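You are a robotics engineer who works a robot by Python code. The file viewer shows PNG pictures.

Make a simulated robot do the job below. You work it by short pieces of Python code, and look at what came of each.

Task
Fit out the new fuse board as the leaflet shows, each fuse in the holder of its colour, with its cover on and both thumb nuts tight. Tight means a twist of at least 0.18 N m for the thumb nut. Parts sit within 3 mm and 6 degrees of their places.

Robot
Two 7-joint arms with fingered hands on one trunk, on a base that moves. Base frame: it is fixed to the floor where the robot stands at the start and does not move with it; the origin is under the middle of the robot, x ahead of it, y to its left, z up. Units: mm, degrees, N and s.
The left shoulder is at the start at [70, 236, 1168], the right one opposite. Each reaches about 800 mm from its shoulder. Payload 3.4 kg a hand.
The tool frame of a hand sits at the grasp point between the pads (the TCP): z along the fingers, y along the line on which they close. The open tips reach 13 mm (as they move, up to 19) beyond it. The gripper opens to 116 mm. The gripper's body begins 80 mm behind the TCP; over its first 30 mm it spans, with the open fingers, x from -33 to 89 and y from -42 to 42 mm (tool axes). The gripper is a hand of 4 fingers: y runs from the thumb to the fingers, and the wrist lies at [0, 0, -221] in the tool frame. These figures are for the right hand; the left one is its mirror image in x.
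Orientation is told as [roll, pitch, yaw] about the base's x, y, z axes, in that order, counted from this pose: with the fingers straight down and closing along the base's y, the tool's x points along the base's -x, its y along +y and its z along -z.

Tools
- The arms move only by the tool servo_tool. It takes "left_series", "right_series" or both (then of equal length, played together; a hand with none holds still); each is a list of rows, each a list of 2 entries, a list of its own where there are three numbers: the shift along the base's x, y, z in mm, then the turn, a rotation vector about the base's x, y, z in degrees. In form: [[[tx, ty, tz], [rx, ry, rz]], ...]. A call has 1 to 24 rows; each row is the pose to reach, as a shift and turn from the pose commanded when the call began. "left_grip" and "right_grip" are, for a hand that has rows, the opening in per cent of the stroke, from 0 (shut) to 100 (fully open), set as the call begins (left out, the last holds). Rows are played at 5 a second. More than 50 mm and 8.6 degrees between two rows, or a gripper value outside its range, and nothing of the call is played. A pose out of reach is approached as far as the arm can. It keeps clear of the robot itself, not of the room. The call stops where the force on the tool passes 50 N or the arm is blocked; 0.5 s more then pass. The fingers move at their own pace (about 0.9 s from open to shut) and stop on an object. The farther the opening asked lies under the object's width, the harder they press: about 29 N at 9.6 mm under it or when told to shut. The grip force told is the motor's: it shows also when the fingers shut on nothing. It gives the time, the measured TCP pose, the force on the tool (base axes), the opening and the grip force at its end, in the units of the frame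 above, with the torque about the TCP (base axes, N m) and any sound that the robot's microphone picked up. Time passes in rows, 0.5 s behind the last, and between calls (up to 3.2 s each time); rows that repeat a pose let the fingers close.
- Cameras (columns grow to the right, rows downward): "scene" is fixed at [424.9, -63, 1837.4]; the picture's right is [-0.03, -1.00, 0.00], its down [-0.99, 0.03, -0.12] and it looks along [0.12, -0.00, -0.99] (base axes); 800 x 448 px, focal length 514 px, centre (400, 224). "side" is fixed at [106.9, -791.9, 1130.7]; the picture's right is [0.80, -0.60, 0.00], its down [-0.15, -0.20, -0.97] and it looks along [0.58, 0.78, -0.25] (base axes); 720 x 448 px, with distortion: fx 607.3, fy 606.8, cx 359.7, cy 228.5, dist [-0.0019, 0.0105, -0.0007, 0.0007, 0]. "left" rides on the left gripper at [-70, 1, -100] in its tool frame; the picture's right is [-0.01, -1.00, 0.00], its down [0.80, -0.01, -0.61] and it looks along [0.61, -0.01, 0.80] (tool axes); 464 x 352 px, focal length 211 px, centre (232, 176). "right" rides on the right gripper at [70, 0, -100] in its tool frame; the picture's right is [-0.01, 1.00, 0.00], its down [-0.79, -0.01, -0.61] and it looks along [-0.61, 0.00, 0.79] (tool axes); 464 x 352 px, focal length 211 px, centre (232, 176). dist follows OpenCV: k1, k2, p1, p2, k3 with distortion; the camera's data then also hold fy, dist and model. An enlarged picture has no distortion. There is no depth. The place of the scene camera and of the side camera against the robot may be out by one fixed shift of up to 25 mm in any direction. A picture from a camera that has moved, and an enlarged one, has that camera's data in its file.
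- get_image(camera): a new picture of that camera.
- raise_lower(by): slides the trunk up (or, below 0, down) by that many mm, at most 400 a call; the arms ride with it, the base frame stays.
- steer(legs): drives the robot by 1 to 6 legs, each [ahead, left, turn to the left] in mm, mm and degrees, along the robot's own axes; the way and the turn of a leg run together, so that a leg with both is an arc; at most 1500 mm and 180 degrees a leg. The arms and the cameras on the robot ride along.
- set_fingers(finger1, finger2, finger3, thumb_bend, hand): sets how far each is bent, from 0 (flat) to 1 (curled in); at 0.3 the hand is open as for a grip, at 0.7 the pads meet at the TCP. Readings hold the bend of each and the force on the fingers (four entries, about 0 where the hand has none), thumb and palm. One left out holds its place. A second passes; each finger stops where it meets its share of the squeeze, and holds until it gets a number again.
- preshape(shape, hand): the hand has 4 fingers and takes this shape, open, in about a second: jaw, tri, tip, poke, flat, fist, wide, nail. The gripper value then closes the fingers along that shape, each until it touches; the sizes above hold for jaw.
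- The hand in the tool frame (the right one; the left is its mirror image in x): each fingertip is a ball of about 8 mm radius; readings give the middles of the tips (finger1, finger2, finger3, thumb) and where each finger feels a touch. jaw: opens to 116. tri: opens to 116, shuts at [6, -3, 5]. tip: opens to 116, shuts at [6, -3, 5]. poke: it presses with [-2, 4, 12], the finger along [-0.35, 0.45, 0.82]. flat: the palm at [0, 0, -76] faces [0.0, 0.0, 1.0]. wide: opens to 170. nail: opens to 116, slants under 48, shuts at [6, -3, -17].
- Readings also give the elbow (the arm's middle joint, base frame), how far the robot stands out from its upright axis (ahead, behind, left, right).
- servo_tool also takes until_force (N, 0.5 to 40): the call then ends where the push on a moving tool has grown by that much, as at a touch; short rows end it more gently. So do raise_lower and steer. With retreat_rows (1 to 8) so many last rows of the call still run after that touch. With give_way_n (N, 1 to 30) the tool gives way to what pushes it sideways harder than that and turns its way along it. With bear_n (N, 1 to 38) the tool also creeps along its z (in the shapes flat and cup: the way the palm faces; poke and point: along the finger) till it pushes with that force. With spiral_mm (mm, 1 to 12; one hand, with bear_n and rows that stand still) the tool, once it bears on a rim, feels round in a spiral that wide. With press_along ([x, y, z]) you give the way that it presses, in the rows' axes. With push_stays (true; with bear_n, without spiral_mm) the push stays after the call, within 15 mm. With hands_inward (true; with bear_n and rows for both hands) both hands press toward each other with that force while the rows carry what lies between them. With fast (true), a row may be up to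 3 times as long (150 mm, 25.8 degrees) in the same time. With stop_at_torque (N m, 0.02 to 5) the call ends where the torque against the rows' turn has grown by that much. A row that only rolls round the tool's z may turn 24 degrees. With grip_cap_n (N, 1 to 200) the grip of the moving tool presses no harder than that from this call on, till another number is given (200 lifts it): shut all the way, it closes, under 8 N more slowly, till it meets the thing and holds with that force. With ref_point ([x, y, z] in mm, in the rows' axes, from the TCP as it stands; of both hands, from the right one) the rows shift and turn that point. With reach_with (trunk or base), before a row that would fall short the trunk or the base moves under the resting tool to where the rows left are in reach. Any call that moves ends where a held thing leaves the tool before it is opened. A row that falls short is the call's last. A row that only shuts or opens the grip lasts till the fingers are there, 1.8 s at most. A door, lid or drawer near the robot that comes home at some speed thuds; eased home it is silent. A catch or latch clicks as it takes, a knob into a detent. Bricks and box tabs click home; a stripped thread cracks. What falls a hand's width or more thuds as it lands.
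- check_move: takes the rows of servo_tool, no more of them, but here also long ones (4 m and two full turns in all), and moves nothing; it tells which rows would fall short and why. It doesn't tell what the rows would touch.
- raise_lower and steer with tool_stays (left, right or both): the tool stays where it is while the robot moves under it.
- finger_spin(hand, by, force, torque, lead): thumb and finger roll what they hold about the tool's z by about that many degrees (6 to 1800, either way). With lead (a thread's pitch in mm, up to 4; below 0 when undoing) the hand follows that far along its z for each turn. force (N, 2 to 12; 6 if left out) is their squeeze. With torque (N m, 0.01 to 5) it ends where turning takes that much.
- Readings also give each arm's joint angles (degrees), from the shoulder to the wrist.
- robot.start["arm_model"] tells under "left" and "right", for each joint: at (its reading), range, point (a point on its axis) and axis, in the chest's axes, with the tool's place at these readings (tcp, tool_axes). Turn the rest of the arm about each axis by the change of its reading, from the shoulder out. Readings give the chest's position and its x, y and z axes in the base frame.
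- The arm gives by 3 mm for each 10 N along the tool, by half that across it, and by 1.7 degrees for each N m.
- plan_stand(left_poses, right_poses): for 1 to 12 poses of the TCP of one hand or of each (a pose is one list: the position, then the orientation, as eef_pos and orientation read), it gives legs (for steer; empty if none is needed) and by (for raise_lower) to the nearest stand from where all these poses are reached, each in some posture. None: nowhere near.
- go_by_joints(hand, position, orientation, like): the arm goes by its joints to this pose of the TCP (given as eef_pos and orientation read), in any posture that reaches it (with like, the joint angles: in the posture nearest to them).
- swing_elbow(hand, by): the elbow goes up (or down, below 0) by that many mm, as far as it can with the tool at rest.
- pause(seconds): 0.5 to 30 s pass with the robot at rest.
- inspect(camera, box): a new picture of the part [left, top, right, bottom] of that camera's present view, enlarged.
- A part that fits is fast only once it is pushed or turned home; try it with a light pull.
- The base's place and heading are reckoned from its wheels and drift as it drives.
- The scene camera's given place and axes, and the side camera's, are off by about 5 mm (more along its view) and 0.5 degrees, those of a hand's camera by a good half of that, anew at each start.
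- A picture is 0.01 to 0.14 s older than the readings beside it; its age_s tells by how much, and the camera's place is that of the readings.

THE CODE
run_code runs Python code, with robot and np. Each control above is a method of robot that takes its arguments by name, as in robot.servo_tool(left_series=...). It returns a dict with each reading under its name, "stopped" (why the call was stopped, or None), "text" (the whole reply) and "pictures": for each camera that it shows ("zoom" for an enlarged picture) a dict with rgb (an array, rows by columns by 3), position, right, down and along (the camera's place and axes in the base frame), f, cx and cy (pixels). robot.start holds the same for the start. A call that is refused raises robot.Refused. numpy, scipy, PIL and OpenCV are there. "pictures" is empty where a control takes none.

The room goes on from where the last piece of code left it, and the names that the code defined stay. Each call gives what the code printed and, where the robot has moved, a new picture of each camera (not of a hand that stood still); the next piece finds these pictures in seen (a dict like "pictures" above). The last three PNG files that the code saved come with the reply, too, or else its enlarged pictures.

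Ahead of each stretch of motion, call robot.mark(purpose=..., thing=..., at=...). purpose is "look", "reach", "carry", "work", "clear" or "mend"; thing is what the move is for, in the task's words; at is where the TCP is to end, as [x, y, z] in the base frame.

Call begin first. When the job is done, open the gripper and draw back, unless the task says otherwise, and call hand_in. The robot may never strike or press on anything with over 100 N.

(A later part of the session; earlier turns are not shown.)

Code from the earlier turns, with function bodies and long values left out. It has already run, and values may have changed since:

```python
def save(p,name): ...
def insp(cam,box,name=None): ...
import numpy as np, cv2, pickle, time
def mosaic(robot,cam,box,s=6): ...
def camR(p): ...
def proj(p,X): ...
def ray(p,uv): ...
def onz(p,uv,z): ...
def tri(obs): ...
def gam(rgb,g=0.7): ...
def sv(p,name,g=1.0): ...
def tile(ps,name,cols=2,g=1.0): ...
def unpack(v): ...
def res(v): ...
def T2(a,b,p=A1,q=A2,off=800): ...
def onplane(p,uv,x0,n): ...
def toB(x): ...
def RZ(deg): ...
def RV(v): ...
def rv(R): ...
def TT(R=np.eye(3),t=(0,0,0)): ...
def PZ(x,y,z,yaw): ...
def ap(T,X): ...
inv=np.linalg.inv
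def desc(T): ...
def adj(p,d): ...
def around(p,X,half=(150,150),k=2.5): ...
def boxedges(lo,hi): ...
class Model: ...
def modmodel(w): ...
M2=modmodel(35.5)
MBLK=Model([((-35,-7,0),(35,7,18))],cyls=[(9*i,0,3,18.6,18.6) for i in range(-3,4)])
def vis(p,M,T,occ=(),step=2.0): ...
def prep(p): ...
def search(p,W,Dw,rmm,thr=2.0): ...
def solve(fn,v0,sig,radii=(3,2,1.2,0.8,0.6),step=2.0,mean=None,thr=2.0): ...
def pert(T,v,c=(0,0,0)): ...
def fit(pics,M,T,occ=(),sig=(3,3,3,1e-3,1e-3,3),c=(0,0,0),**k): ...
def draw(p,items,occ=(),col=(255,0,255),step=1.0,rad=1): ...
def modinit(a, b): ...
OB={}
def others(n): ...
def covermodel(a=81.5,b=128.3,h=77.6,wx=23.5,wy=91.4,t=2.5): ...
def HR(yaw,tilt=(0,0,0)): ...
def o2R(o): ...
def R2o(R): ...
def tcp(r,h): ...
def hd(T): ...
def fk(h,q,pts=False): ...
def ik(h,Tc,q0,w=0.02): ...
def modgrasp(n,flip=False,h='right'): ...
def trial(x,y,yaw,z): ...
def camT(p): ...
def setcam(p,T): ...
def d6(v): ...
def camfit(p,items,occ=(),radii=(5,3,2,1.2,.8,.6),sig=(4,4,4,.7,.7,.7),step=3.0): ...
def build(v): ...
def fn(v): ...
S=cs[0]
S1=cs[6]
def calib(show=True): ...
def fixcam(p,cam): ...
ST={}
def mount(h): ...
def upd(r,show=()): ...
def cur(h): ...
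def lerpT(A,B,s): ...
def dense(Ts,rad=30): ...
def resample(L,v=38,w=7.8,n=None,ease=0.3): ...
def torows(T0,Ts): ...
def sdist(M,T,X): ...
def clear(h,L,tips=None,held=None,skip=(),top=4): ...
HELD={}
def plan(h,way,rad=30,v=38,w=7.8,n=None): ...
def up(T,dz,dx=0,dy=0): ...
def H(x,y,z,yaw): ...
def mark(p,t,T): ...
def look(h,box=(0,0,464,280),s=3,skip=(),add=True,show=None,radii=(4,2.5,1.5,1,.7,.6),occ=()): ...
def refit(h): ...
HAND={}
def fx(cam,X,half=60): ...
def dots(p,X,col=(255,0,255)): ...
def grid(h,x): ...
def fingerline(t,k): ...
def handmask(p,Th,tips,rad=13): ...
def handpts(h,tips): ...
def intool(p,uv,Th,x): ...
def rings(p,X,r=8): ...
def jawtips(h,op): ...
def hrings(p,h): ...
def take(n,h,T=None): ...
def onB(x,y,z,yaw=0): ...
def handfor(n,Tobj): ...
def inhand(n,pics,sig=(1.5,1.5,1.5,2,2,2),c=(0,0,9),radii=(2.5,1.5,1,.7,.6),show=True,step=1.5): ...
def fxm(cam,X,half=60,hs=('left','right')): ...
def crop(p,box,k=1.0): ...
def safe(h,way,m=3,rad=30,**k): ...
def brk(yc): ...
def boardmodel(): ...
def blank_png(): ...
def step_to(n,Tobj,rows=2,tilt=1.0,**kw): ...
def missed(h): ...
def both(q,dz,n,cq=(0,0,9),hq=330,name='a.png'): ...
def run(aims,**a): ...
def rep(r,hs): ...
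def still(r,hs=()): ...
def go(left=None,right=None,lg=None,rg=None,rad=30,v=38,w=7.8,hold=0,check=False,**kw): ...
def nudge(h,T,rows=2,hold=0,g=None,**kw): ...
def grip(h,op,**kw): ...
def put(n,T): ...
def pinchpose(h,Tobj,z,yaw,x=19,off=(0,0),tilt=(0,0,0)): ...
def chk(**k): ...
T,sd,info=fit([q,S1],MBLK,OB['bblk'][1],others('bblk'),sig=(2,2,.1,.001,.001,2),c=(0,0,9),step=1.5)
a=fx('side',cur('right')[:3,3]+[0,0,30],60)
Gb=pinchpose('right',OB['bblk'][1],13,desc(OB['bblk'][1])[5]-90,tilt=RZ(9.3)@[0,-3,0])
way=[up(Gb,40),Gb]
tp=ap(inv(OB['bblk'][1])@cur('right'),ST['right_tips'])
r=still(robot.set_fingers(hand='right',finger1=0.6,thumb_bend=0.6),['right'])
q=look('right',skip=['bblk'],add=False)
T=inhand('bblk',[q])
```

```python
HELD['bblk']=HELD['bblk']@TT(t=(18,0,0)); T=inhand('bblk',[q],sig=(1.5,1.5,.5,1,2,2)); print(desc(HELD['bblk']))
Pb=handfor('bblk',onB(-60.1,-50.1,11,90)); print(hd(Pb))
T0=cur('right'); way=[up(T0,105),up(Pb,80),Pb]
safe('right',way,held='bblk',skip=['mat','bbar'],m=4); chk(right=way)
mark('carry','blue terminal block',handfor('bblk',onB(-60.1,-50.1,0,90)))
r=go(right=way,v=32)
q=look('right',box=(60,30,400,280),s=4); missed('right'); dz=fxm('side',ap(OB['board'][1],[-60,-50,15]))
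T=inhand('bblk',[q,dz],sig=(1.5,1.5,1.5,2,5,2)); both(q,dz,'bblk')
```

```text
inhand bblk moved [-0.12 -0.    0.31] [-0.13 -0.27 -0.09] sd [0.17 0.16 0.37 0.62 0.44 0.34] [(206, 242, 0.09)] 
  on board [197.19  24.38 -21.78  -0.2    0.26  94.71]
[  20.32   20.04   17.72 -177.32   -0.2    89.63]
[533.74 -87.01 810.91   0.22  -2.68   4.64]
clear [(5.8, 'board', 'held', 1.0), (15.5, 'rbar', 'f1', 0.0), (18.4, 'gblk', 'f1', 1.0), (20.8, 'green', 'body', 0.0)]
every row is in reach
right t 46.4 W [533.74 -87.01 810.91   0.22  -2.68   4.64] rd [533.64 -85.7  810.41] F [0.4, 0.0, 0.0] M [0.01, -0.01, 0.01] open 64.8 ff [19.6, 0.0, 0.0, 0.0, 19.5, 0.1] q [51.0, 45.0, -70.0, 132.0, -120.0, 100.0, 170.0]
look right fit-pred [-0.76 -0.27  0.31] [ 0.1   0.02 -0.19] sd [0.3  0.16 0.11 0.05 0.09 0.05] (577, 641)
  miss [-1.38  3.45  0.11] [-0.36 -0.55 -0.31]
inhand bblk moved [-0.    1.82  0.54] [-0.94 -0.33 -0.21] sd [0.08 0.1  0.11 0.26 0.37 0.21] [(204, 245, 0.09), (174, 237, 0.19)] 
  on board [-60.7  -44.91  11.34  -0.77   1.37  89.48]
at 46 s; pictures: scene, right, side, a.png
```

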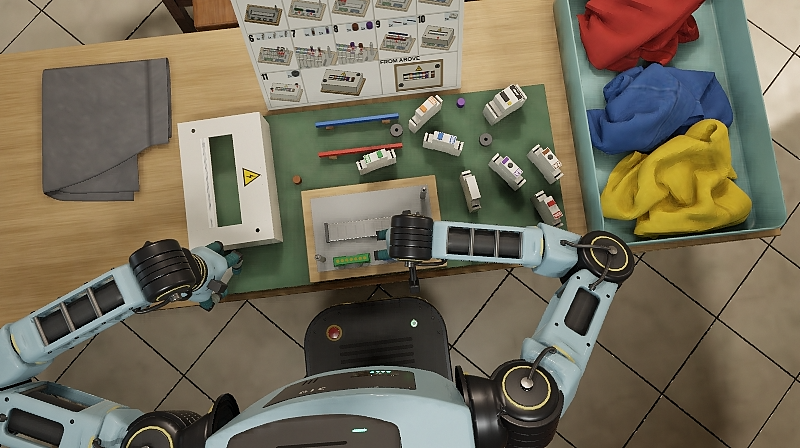

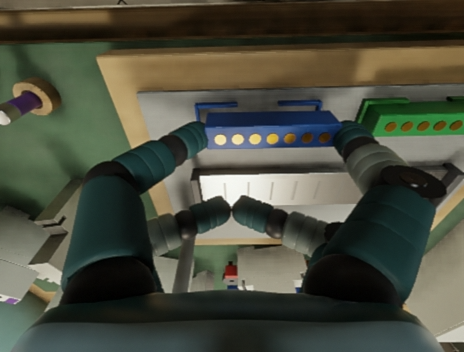

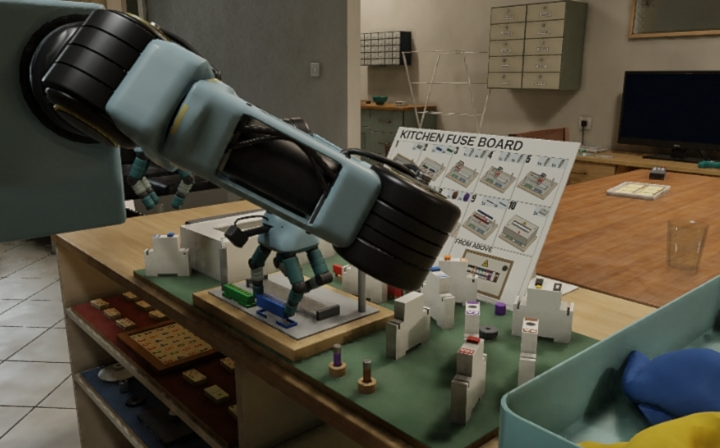

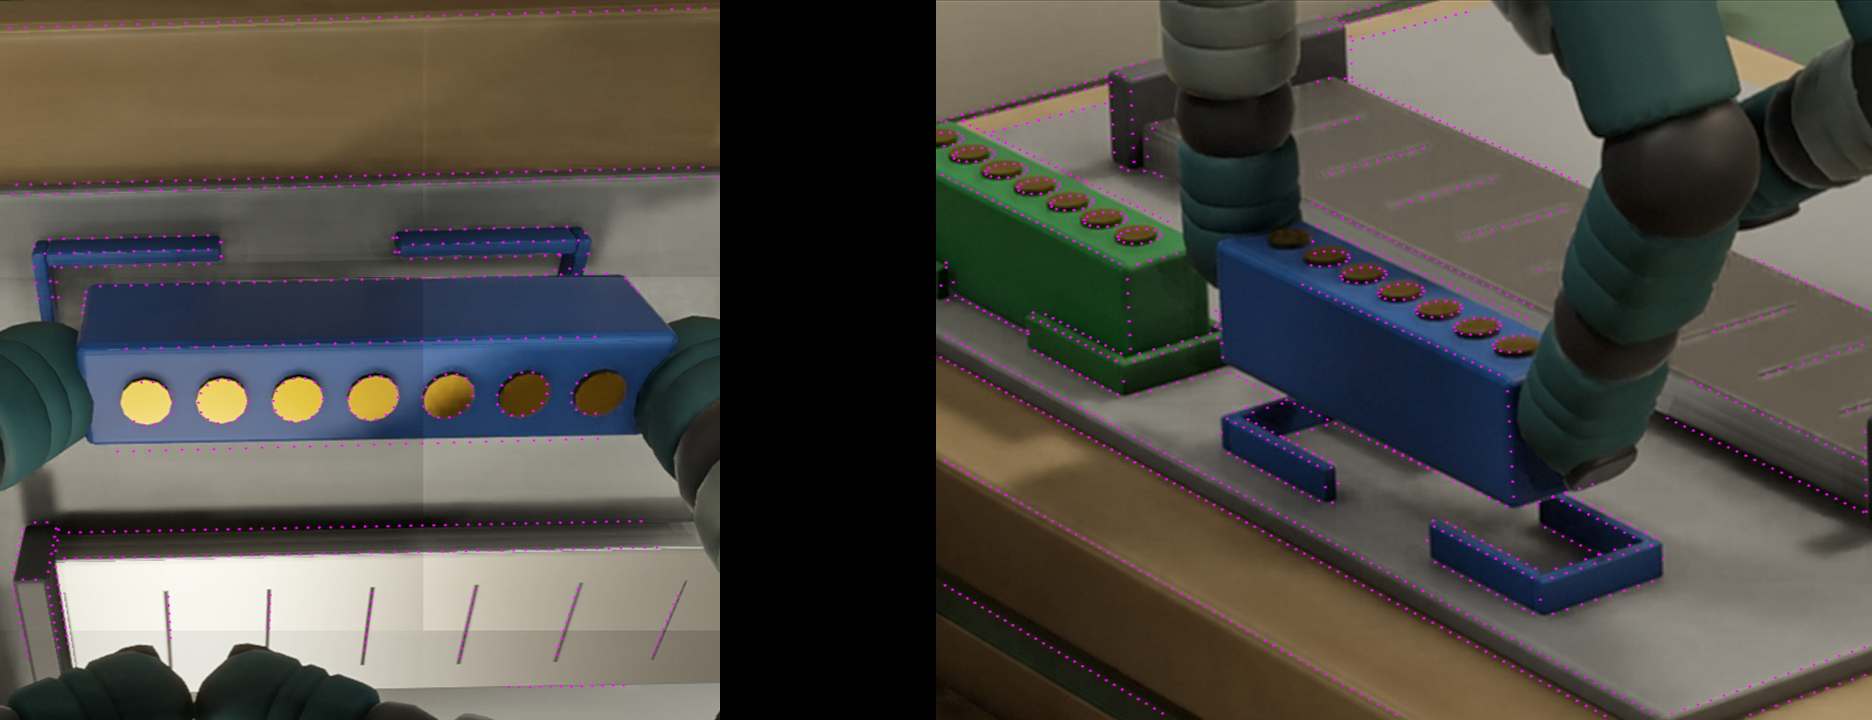

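```python
r=step_to('bblk',onB(-60.1,-50.1,6.6,90),2,tilt=0.8)
q=look('right',box=(60,30,400,280),s=4); missed('right'); dz=fxm('side',ap(OB['board'][1],[-60,-50,15]))
T=inhand('bblk',[q,dz],sig=(1.5,1.5,1.5,2,3,2)); print(r['right_fingertips']); blank_png()
```

```text
right t 47.3 W [533.82 -88.82 805.67   0.92  -2.58   4.82] rd [534.95 -91.1  804.02] F [-0.1, 0.7, 0.3] M [0.01, -0.02, -0.02] open 64.8 ff [19.6, 0.1, 0.0, 0.0, 19.6, 0.1] q [50.0, 47.0, -70.0, 132.0, -119.0, 98.0, 167.0]
look right fit-pred [-1.5  -0.72 -0.12] [-0.04 -0.08 -0.14] sd [0.31 0.17 0.11 0.05 0.1  0.06] (517, 574)
  miss [ 0.01 -0.99 -0.28] [ 0.   -0.07  0.11]
inhand bblk moved [-0.21 -0.06  0.62] [ 1.01 -0.33  0.15] sd [0.08 0.09 0.09 0.22 0.37 0.2 ] [(200, 241, 0.06), (224, 241, 0.14)] 
  on board [-60.35 -51.01   6.92  -0.64  -0.7   90.26]
[[19.3, 61.7, 2.2], [-19.0, 9.2, -16.2], [-19.0, -7.7, -16.8], [18.3, -18.2, 2.7]]
at 47 s; pictures: scene, right, side, z.png
```

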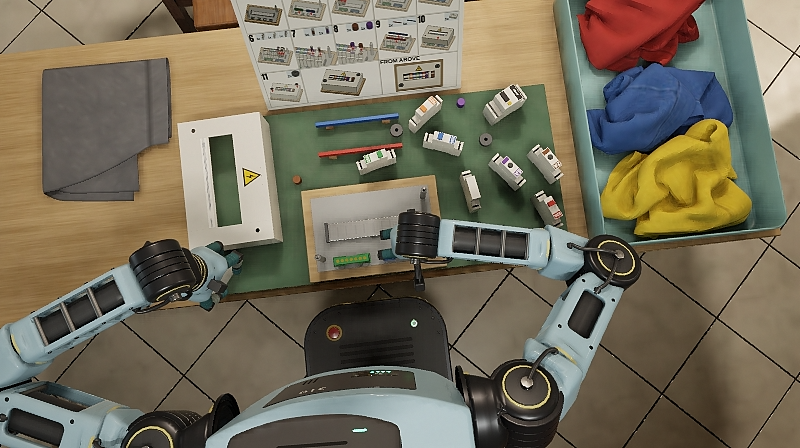

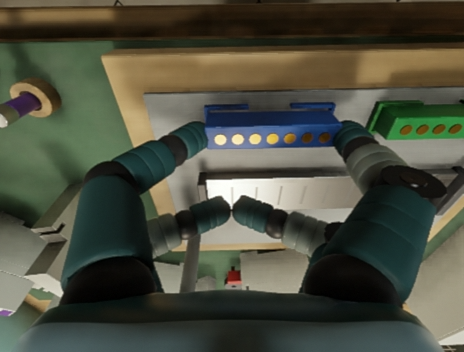

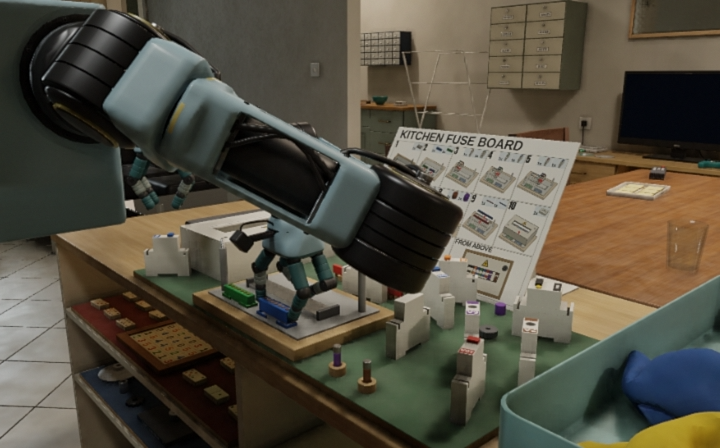

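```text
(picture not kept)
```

```python
def press(n,Tobj,over=6,force=14,first=0.5,step=2.0,tilt=0.5,**kw):
    h=HAND[n]; T0=cur(h); Tn=T0@HELD[n]; v=rv(Tobj[:3,:3]@Tn[:3,:3].T); v[:2]*=tilt
    T1=TT(RV(v)@Tn[:3,:3],Tobj[:3,3])@inv(HELD[n]); dz=Tn[2,3]-Tobj[2,3]
    Ts=[up(T1,dz-first)]+[up(T1,z) for z in np.linspace(dz-first,-over,int(np.ceil((dz-first+over)/step))+1)[1:]]
    ST['aim']=T1
    return run({h:Ts[-1]},**{h+'_series':torows(T0,Ts)},until_force=force,**kw)
mark('work','blue terminal block',up(cur('right'),-7))
r=press('bblk',onB(-60.1,-50.1,0.2,90),over=7)
q=look('right',box=(60,30,400,280),s=4,add=False); missed('right'); dz=fxm('side',ap(OB['board'][1],[-60,-50,15]))
T=inhand('bblk',[q,dz],sig=(1.5,1.5,1.5,2,3,2)); print(r['right_fingertips']); both(q,dz,'bblk')
```

```text
right t 49.7 W [535.34 -90.04 796.54   0.96  -1.66   4.82] rd [534.85 -91.61 797.72] F [-0.8, -1.5, 3.0] M [0.01, 0.08, 0.04] open 64.8 ff [18.9, 0.0, 0.0, 0.0, 20.3, 0.0] q [49.0, 47.0, -70.0, 131.0, -119.0, 97.0, 167.0]
   >> heard: snap | stopped in row 8 (right hand): the force on the tool changed by as much as was asked; the commanded pose now lies on the row's line, as far along as the tool got
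look right fit-pred [-1.1  -0.14  1.33] [-0.09 -0.14 -0.23] sd [0.34 0.17 0.12 0.05 0.11 0.06] (476, 525)
  miss [ 0.24 -1.31 -0.82] [ 0.25  0.56 -0.07]
inhand bblk moved [-0.47  1.5   0.27] [-0.72  1.95  0.25] sd [0.12 0.11 0.1  0.29 0.53 0.26] [(200, 216, 0.13), (163, 205, 0.11)] 
  on board [-60.75 -49.86  -0.05   2.22  -0.1   90.16]
[[19.8, 63.7, 0.9], [-19.0, 9.2, -16.2], [-19.0, -7.7, -16.8], [19.0, -17.3, 2.2]]
at 50 s; pictures: scene, right, side, a.png
```

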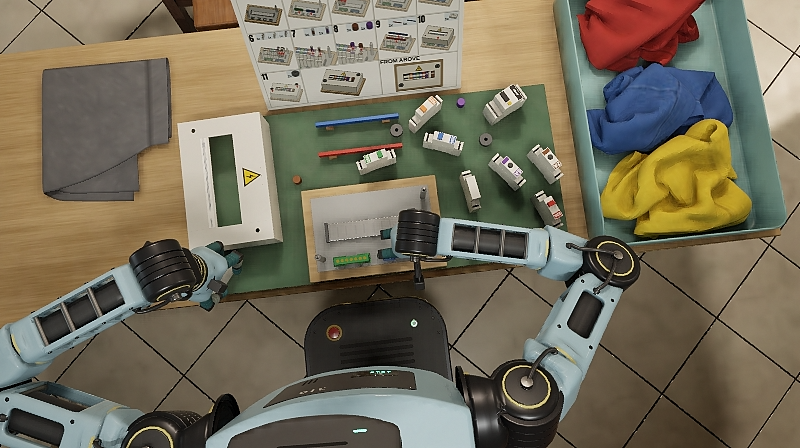

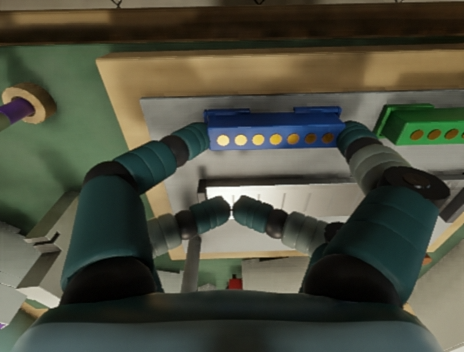

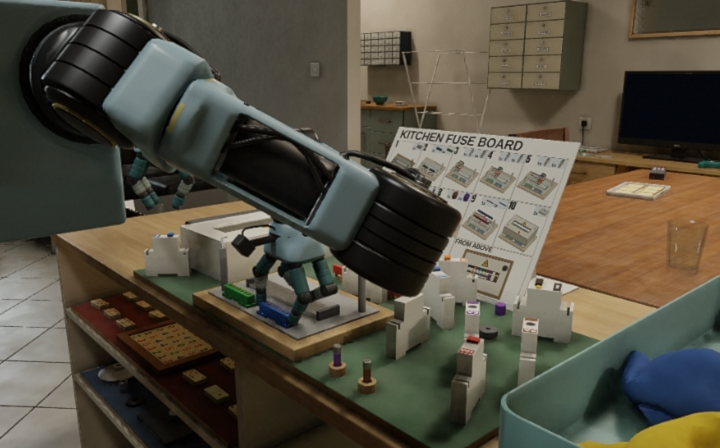

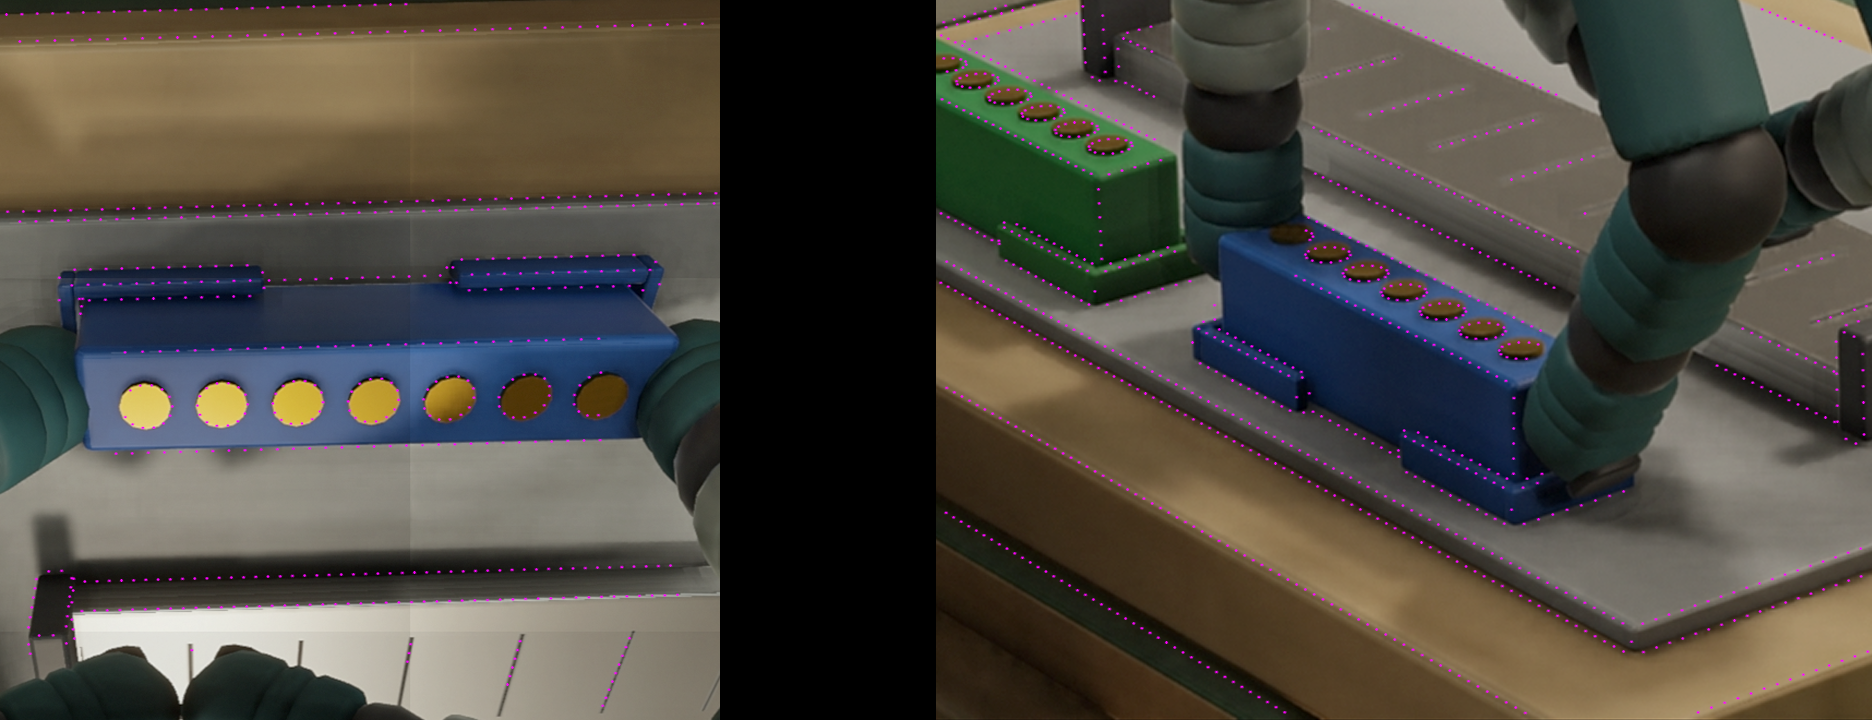

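```python
def pull(h,f=4,d=3.0):
    T0=cur(h); r=nudge(h,up(T0,d),2,until_force=f); ST[h+'_fit']=up(T0,1.0) if r['stopped'] else ST[h+'_fit']; return bool(r['stopped'])
assert pull('right',4,4)
put('bblk',onB(-60.1,-50.1,0.2,90))
mark('clear','blue terminal block',up(cur('right'),40))
r=still(robot.set_fingers(hand='right',finger1=0.28,thumb_bend=0.54),['right']); print(r['right_fingertips'])
Gm=pinchpose('right',OB['main'][1],62,desc(OB['main'][1])[5]+180,x=0); print(hd(Gm))
T0=cur('right'); way=[up(T0,110),up(Gm,85),up(Gm,38)]
print(clear('right',plan('right',way)[1])); print(clear('right',plan('right',way[1:]+[Gm])[1][30:],tips=jawtips('right',48))); chk(right=way)
blank_png()
```

```text
right t 50.9 W [535.21 -90.36 799.44   0.3   -2.3    4.75] rd [534.95 -91.31 798.82] F [0.4, -1.7, -0.1] M [0.04, -0.01, 0.02] open 64.8 ff [17.9, 0.1, 0.0, 0.0, 19.8, 0.1] q [49.0, 47.0, -70.0, 131.0, -120.0, 98.0, 167.0]
   >> stopped in row 2 (right hand): the force on the tool changed by as much as was asked; the commanded pose now lies on the row's line, as far along as the tool got
right t 52.1 W [534.24 -90.18 798.87   0.86  -1.79   4.6 ] rd [535.25 -90.91 799.42] F [0.26, -0.18, 0.04] M [-0.02, 0.02, -0.02] open 84.0 ff [0.0, 0.1, 0.0, 0.1, 0.0, 0.0] q [49.0, 47.0, -70.0, 131.0, -120.0, 98.0, 168.0]
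[[18.6, 67.6, 3.6], [-19.0, 9.2, -16.2], [-19.0, -7.7, -16.8], [18.8, -30.8, 4.5]]
[ 818.8  -296.26  824.85    0.      0.    122.16]
[(0.1, 'bblk', 'f1', np.float64(0.0)), (3.4, 'board', 'f1', np.float64(0.0)), (12.6, 'gblk', 'f1', np.float64(0.0)), (20.6, 'main', 'f4', np.float64(1.0))]
[(6.2, 'main', 'f1', np.float64(0.7)), (54.3, 'mat', 'f1', np.float64(1.0)), (54.8, 'nutR', 'f2', np.float64(1.0)), (58.7, 'capP', 'f3', np.float64(1.0))]
every row is in reach
at 52 s; pictures: scene, right, side, z.png
```

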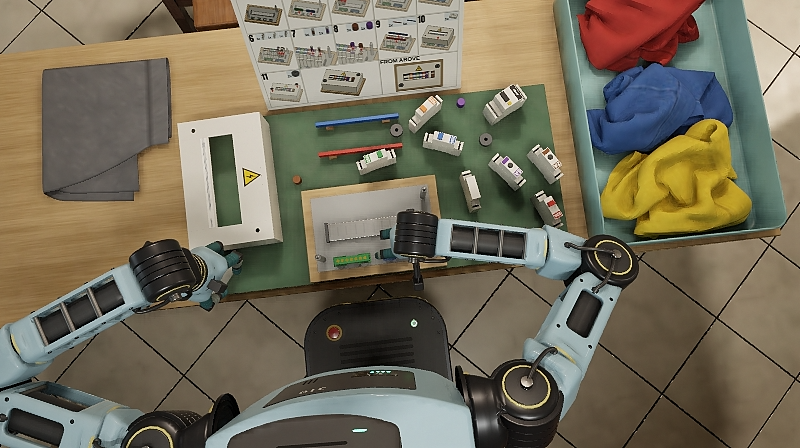

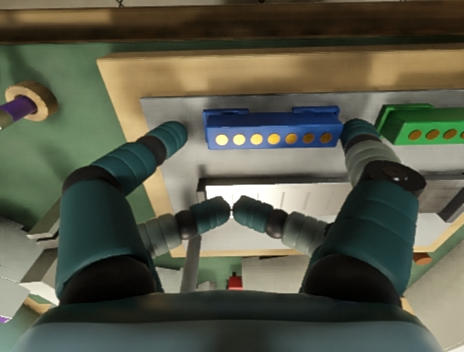

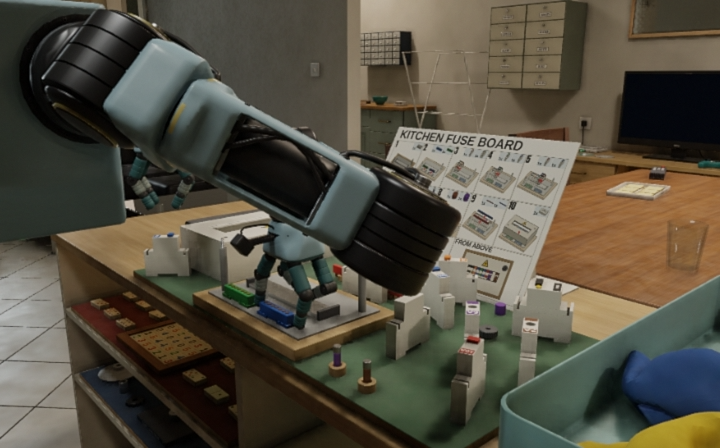

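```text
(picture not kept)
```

```python
way=[up(T0,25,0,3),up(T0,110,0,3),up(Gm,85),up(Gm,60)]
safe('right',way,skip=['bblk'],m=3); chk(right=way)
mark('reach','main switch (30mA)',Gm)
r=go(right=way,rad=[12,40,30])
r=still(robot.preshape(shape='jaw',hand='right'),['right'])
q=look('right',show='a.png'); missed('right')
T,sd,info=fit([q,S],M2,OB['main'][1],others('main'),sig=(2,2,.1,.001,.001,2)); print(desc(T),desc(OB['main'][1]),info)
```

```text
clear [(3.4, 'board', 'f1', 0.0), (12.0, 'gblk', 'f1', 0.15), (27.3, 'mat', 'f4', 0.0), (41.3, 'main', 'f4', 1.0)]
every row is in reach
!! reading differs from aim [ 1.41 -0.49  4.3 ]
right t 56.6 W [ 821.44 -297.71  886.56   -0.06   -0.49  122.43] rd [ 820.21 -296.75  889.15] F [-0.3, -0.2, 0.7] M [-0.03, -0.03, 0.01] open 84.5 ff [0.1, 0.0, 0.0, 0.0, 0.0, 0.0] q [79.0, 40.0, -68.0, 54.0, -105.0, 97.0, -16.0]
right t 57.5 W [ 821.51 -297.76  886.36   -0.08   -0.41  122.37] rd [ 820.21 -296.75  888.95] F [0.5, 1.0, -0.2] M [0.0, -0.01, 0.0] open 115.3 ff [0.1, 0.0, 0.1, 0.0, 0.1, 0.0] q [79.0, 40.0, -68.0, 54.0, -105.0, 97.0, -16.0]
look right fit-pred [-1.56  0.64  0.76] [ 0.07 -0.02  0.11] sd [0.15 0.15 0.08 0.03 0.03 0.02] (1209, 1613)
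  miss [ 1.14 -0.87  2.27] [0.46 0.13 0.32]
[ 818.82 -296.27  758.1     0.     -0.    -57.81] [ 818.8  -296.26  758.15    0.      0.    -57.84] [(217, 264, 0.08), (347, 373, 0.08)]
at 58 s; pictures: scene, right, side, a.png
```

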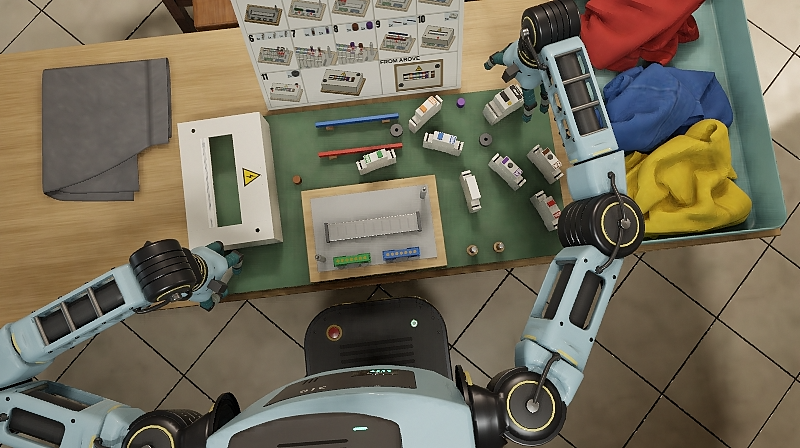

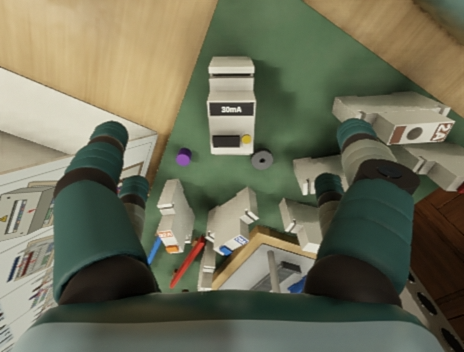

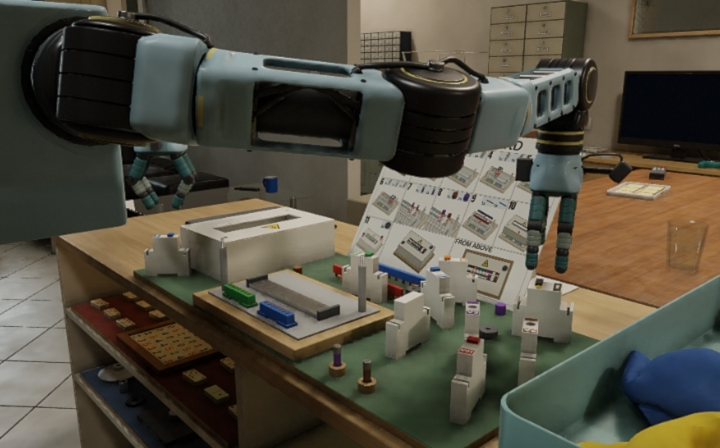

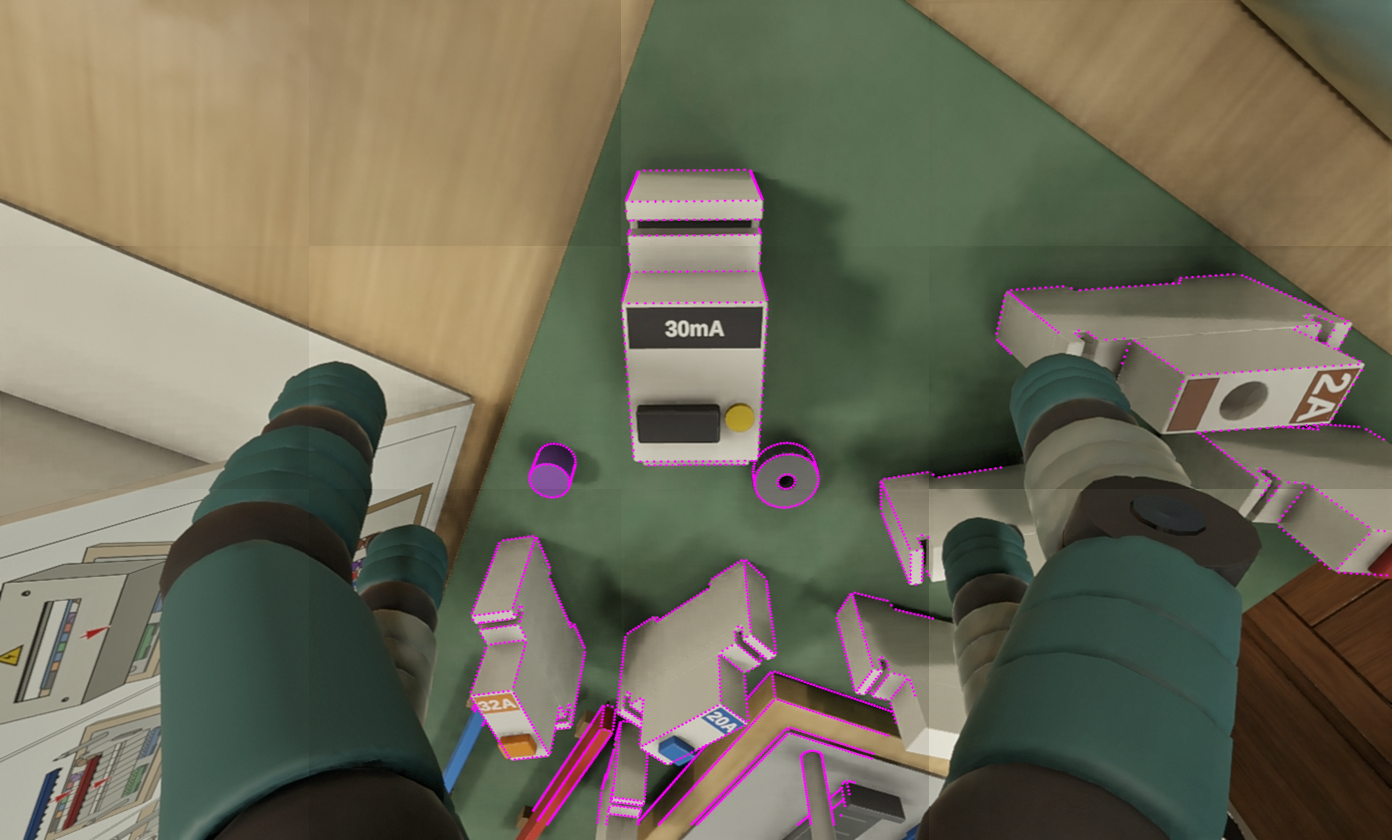

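```python
calib(False); refit('right')
way=[up(Gm,30),Gm]; safe('right',way,tips=jawtips('right',50),m=3)
r=go(right=way,rg=50,v=18)
q=look('right'); missed('right')
tp=ap(inv(OB['main'][1])@cur('right'),ST['right_tips']); print(tp); blank_png()
e=ap(inv(OB['main'][1]),cur('right')[:3,3])
if abs(e[0])<1.3 and abs(e[1])<2.5:
    r=grip('right',0); print(r['right_touch'])
    q=look('right',skip=['main'],add=False); take('main','right'); T=inhand('main',[q,fxm('side',ap(OB['main'][1],[0,0,40]))],c=(0,0,60),sig=(1.5,1.5,.5,1,1,1)); print(desc(HELD['main']))
```

```text
clear [(7.2, 'main', 'f1', 0.58), (54.3, 'mat', 'f1', 1.0), (54.8, 'nutR', 'f2', 1.0), (58.3, 'capP', 'f3', 1.0)]
right t 59.4 W [ 818.8  -296.26  824.85    0.      0.    122.16] rd [ 816.46 -294.98  823.44] F [0.3, 0.5, 0.4] M [0.03, 0.04, 0.02] open 49.0 ff [0.1, 0.0, 0.0, 0.1, 0.0, 0.1] q [73.0, 39.0, -70.0, 54.0, -106.0, 89.0, -15.0]
look right fit-pred [-0.36  0.12 -0.41] [ 0.11 -0.22  0.03] sd [0.15 0.18 0.13 0.05 0.04 0.03] (451, 515)
  miss [-1.32  0.35 -1.49] [-0.13 -0.27 -0.18]
[[ 18.21 -33.29  61.5 ]
 [-20.18 -33.16  61.13]
 [-20.08  31.54  61.51]
 [ 18.32  31.21  62.18]]
right t 61.5 W [ 817.48 -295.91  823.35   -0.16    0.26  121.98] rd [ 817.06 -294.68  824.14] F [0.03, 0.14, -0.1] M [0.01, 0.02, -0.01] open 32.5 ff [25.1, 26.3, 25.2, 0.1, 26.0, 0.0] q [73.0, 39.0, -70.0, 54.0, -106.0, 89.0, -15.0]
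[[18.9, 17.9, 4.1], [-19.3, 18.5, 4.5], [-18.9, -18.3, 4.8], [19.2, -17.9, 2.8]]
look right fit-pred [-0.29  0.62 -0.34] [ 0.23  0.12 -0.  ] sd [0.26 0.31 0.15 0.07 0.06 0.04] (330, 379)
inhand main moved [-0.19  0.17  0.58] [ 0.42 -0.71 -0.44] sd [0.11 0.09 0.1  0.18 0.25 0.18] [(204, 237, 0.12), (314, 350, 0.17)] 
  on board [ 225.52 -303.16  -22.61    0.83   -0.02  -63.29]
[   0.98   -0.94   64.19 -179.19   -0.03    0.25]
at 61 s; pictures: scene, right, side, z.png
```

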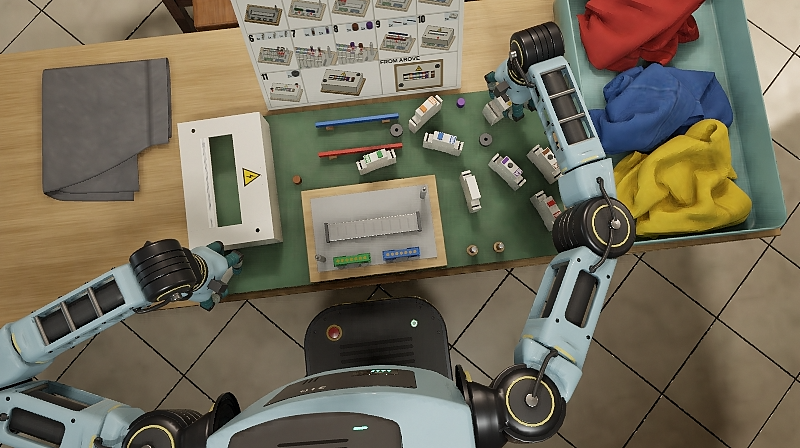

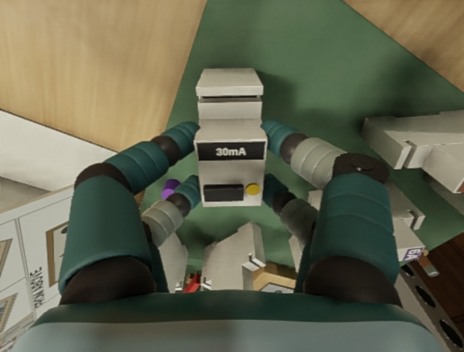

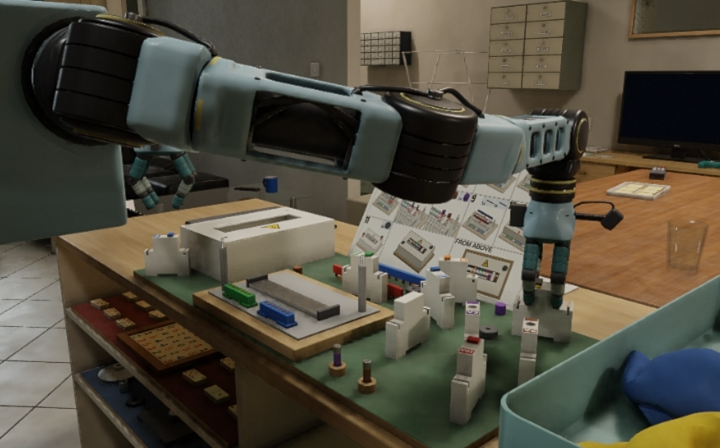

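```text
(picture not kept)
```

```python
ZS=2.3
Pm=handfor('main',onB(0,70,18,0)); print(hd(Pm))
T0=cur('right'); way=[up(T0,125),up(Pm,85),Pm]
safe('right',way,held='main',skip=['mat'],m=2.5,rad=40); chk(right=way,rad=40)
mark('carry','main switch (30mA)',handfor('main',onB(0,72,ZS,0)))
r=go(right=way,rad=40)
def check(n,show=True,box=(20,0,444,280),s=3,sig=(1.5,1.5,1.5,2,2,2),c=(0,0,60),cq=(0,0,35),add=True):
    h=HAND[n]; q=look(h,box=box,s=s,add=add); missed(h); dz=fxm('side',ap(cur(h)@HELD[n],cq),66)
    T=inhand(n,[q,dz],sig=sig,c=c)
    if show: both(q,dz,n,cq,hq=300)
    else: blank_png()
    ST['q'],ST['dz']=q,dz
    return desc(inv(OB['board'][1])@T)
e=check('main')
```

```text
[ 561.06   56.23  863.54    0.81    0.03 -174.73]
clear [(4.6, 'board', 'held', 1.0), (13.1, 'gblk', 'held', 1.0), (23.4, 'nutR', 'held', 0.0), (41.2, 'capP', 'held', 0.03)]
every row is in reach
right t 66.3 W [ 561.06   56.23  863.54    0.81    0.03 -174.73] rd [562.72  56.86 863.29] F [0.0, 0.2, -1.9] M [-0.02, 0.0, 0.01] open 32.5 ff [25.3, 25.8, 25.6, 0.0, 25.5, 0.0] q [82.0, 16.0, -88.0, 105.0, -98.0, 92.0, -1.0]
look right fit-pred [-1.58  3.01 -0.01] [ 0.1   0.27 -0.34] sd [0.25 0.38 0.16 0.12 0.05 0.04] (518, 602)
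  miss [ 0.72  1.62 -0.56] [ 0.11  0.32 -0.18]
inhand main moved [-0.11  0.21 -0.35] [ 0.09 -0.33 -0.04] sd [0.05 0.1  0.05 0.21 0.08 0.13] [(200, 238, 0.08), (334, 356, 0.12)] 
  on board [ 0.79 71.98 17.08  0.2  -0.03 -0.22]
at 66 s; pictures: scene, right, side, a.png
```

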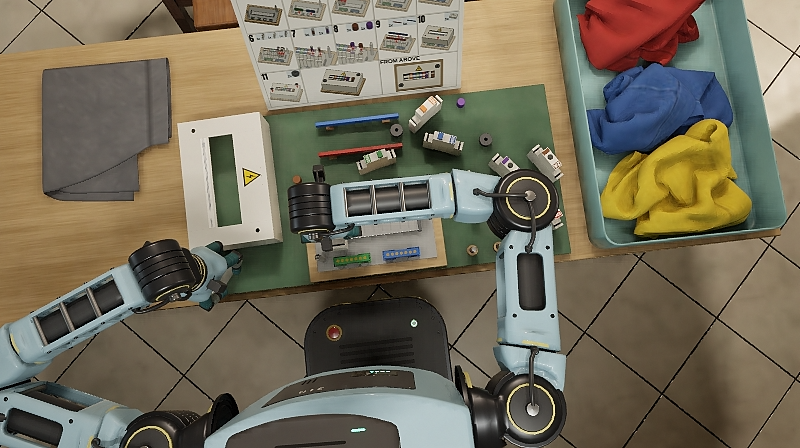

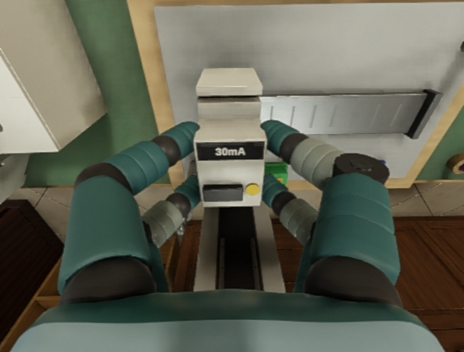

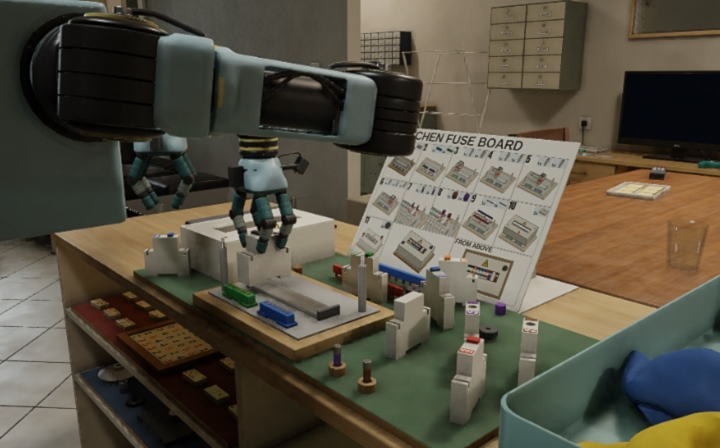

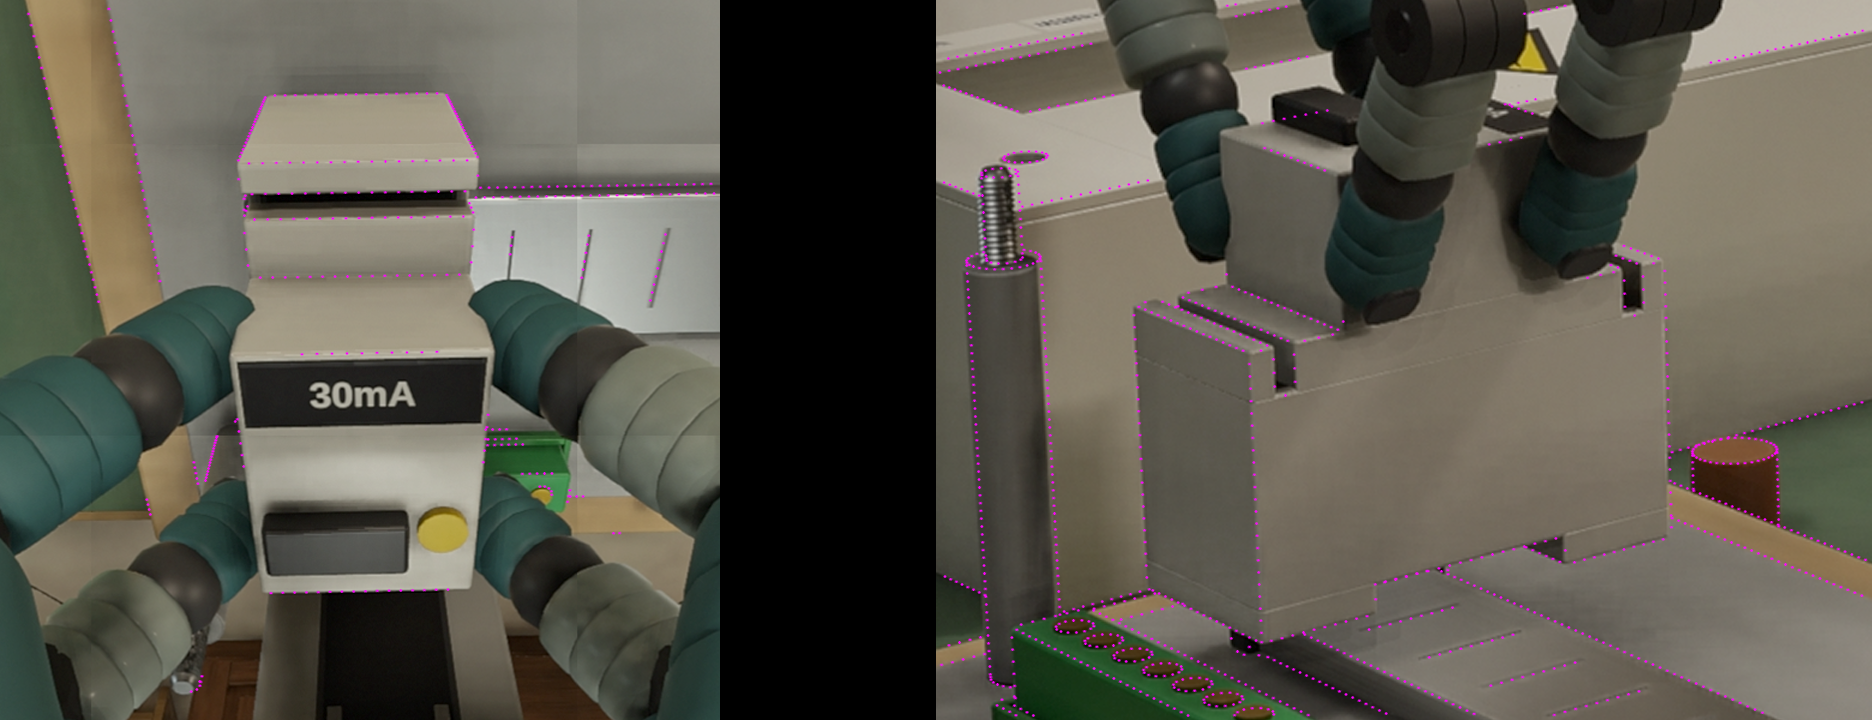

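```python
mark('work','main switch (30mA)',handfor('main',onB(0,72,ZS,0)))
r=press('main',onB(0.1,72,ZS,0),over=8,force=18,step=3.0)
e=check('main',add=False)
```

```text
!! reading differs from aim [ 1.12 -1.66  7.99]
right t 68.4 W [ 562.02   55.92  848.02    0.67    0.13 -174.46] rd [562.23  56.25 848.19] F [2.6, -0.2, 16.3] M [0.03, 0.03, -0.03] open 33.2 ff [27.6, 28.3, 27.7, 0.1, 27.4, 0.0] q [81.0, 16.0, -90.0, 105.0, -100.0, 91.0, -1.0]
   >> heard: snap
look right fit-pred [-1.15  2.19 -0.11] [ 0.1   0.3  -0.45] sd [0.24 0.38 0.15 0.13 0.06 0.04] (441, 517)
  miss [-0.24  0.19 -0.3 ] [ 0.24 -0.11 -0.21]
inhand main moved [0.03 0.18 0.68] [-0.29  0.02 -0.04] sd [0.05 0.11 0.06 0.22 0.09 0.15] [(200, 239, 0.09), (250, 300, 0.13)] 
  on board [ 0.02 72.34  2.69  0.04 -0.1  -0.25]
at 68 s; pictures: scene, right, side, a.png
```

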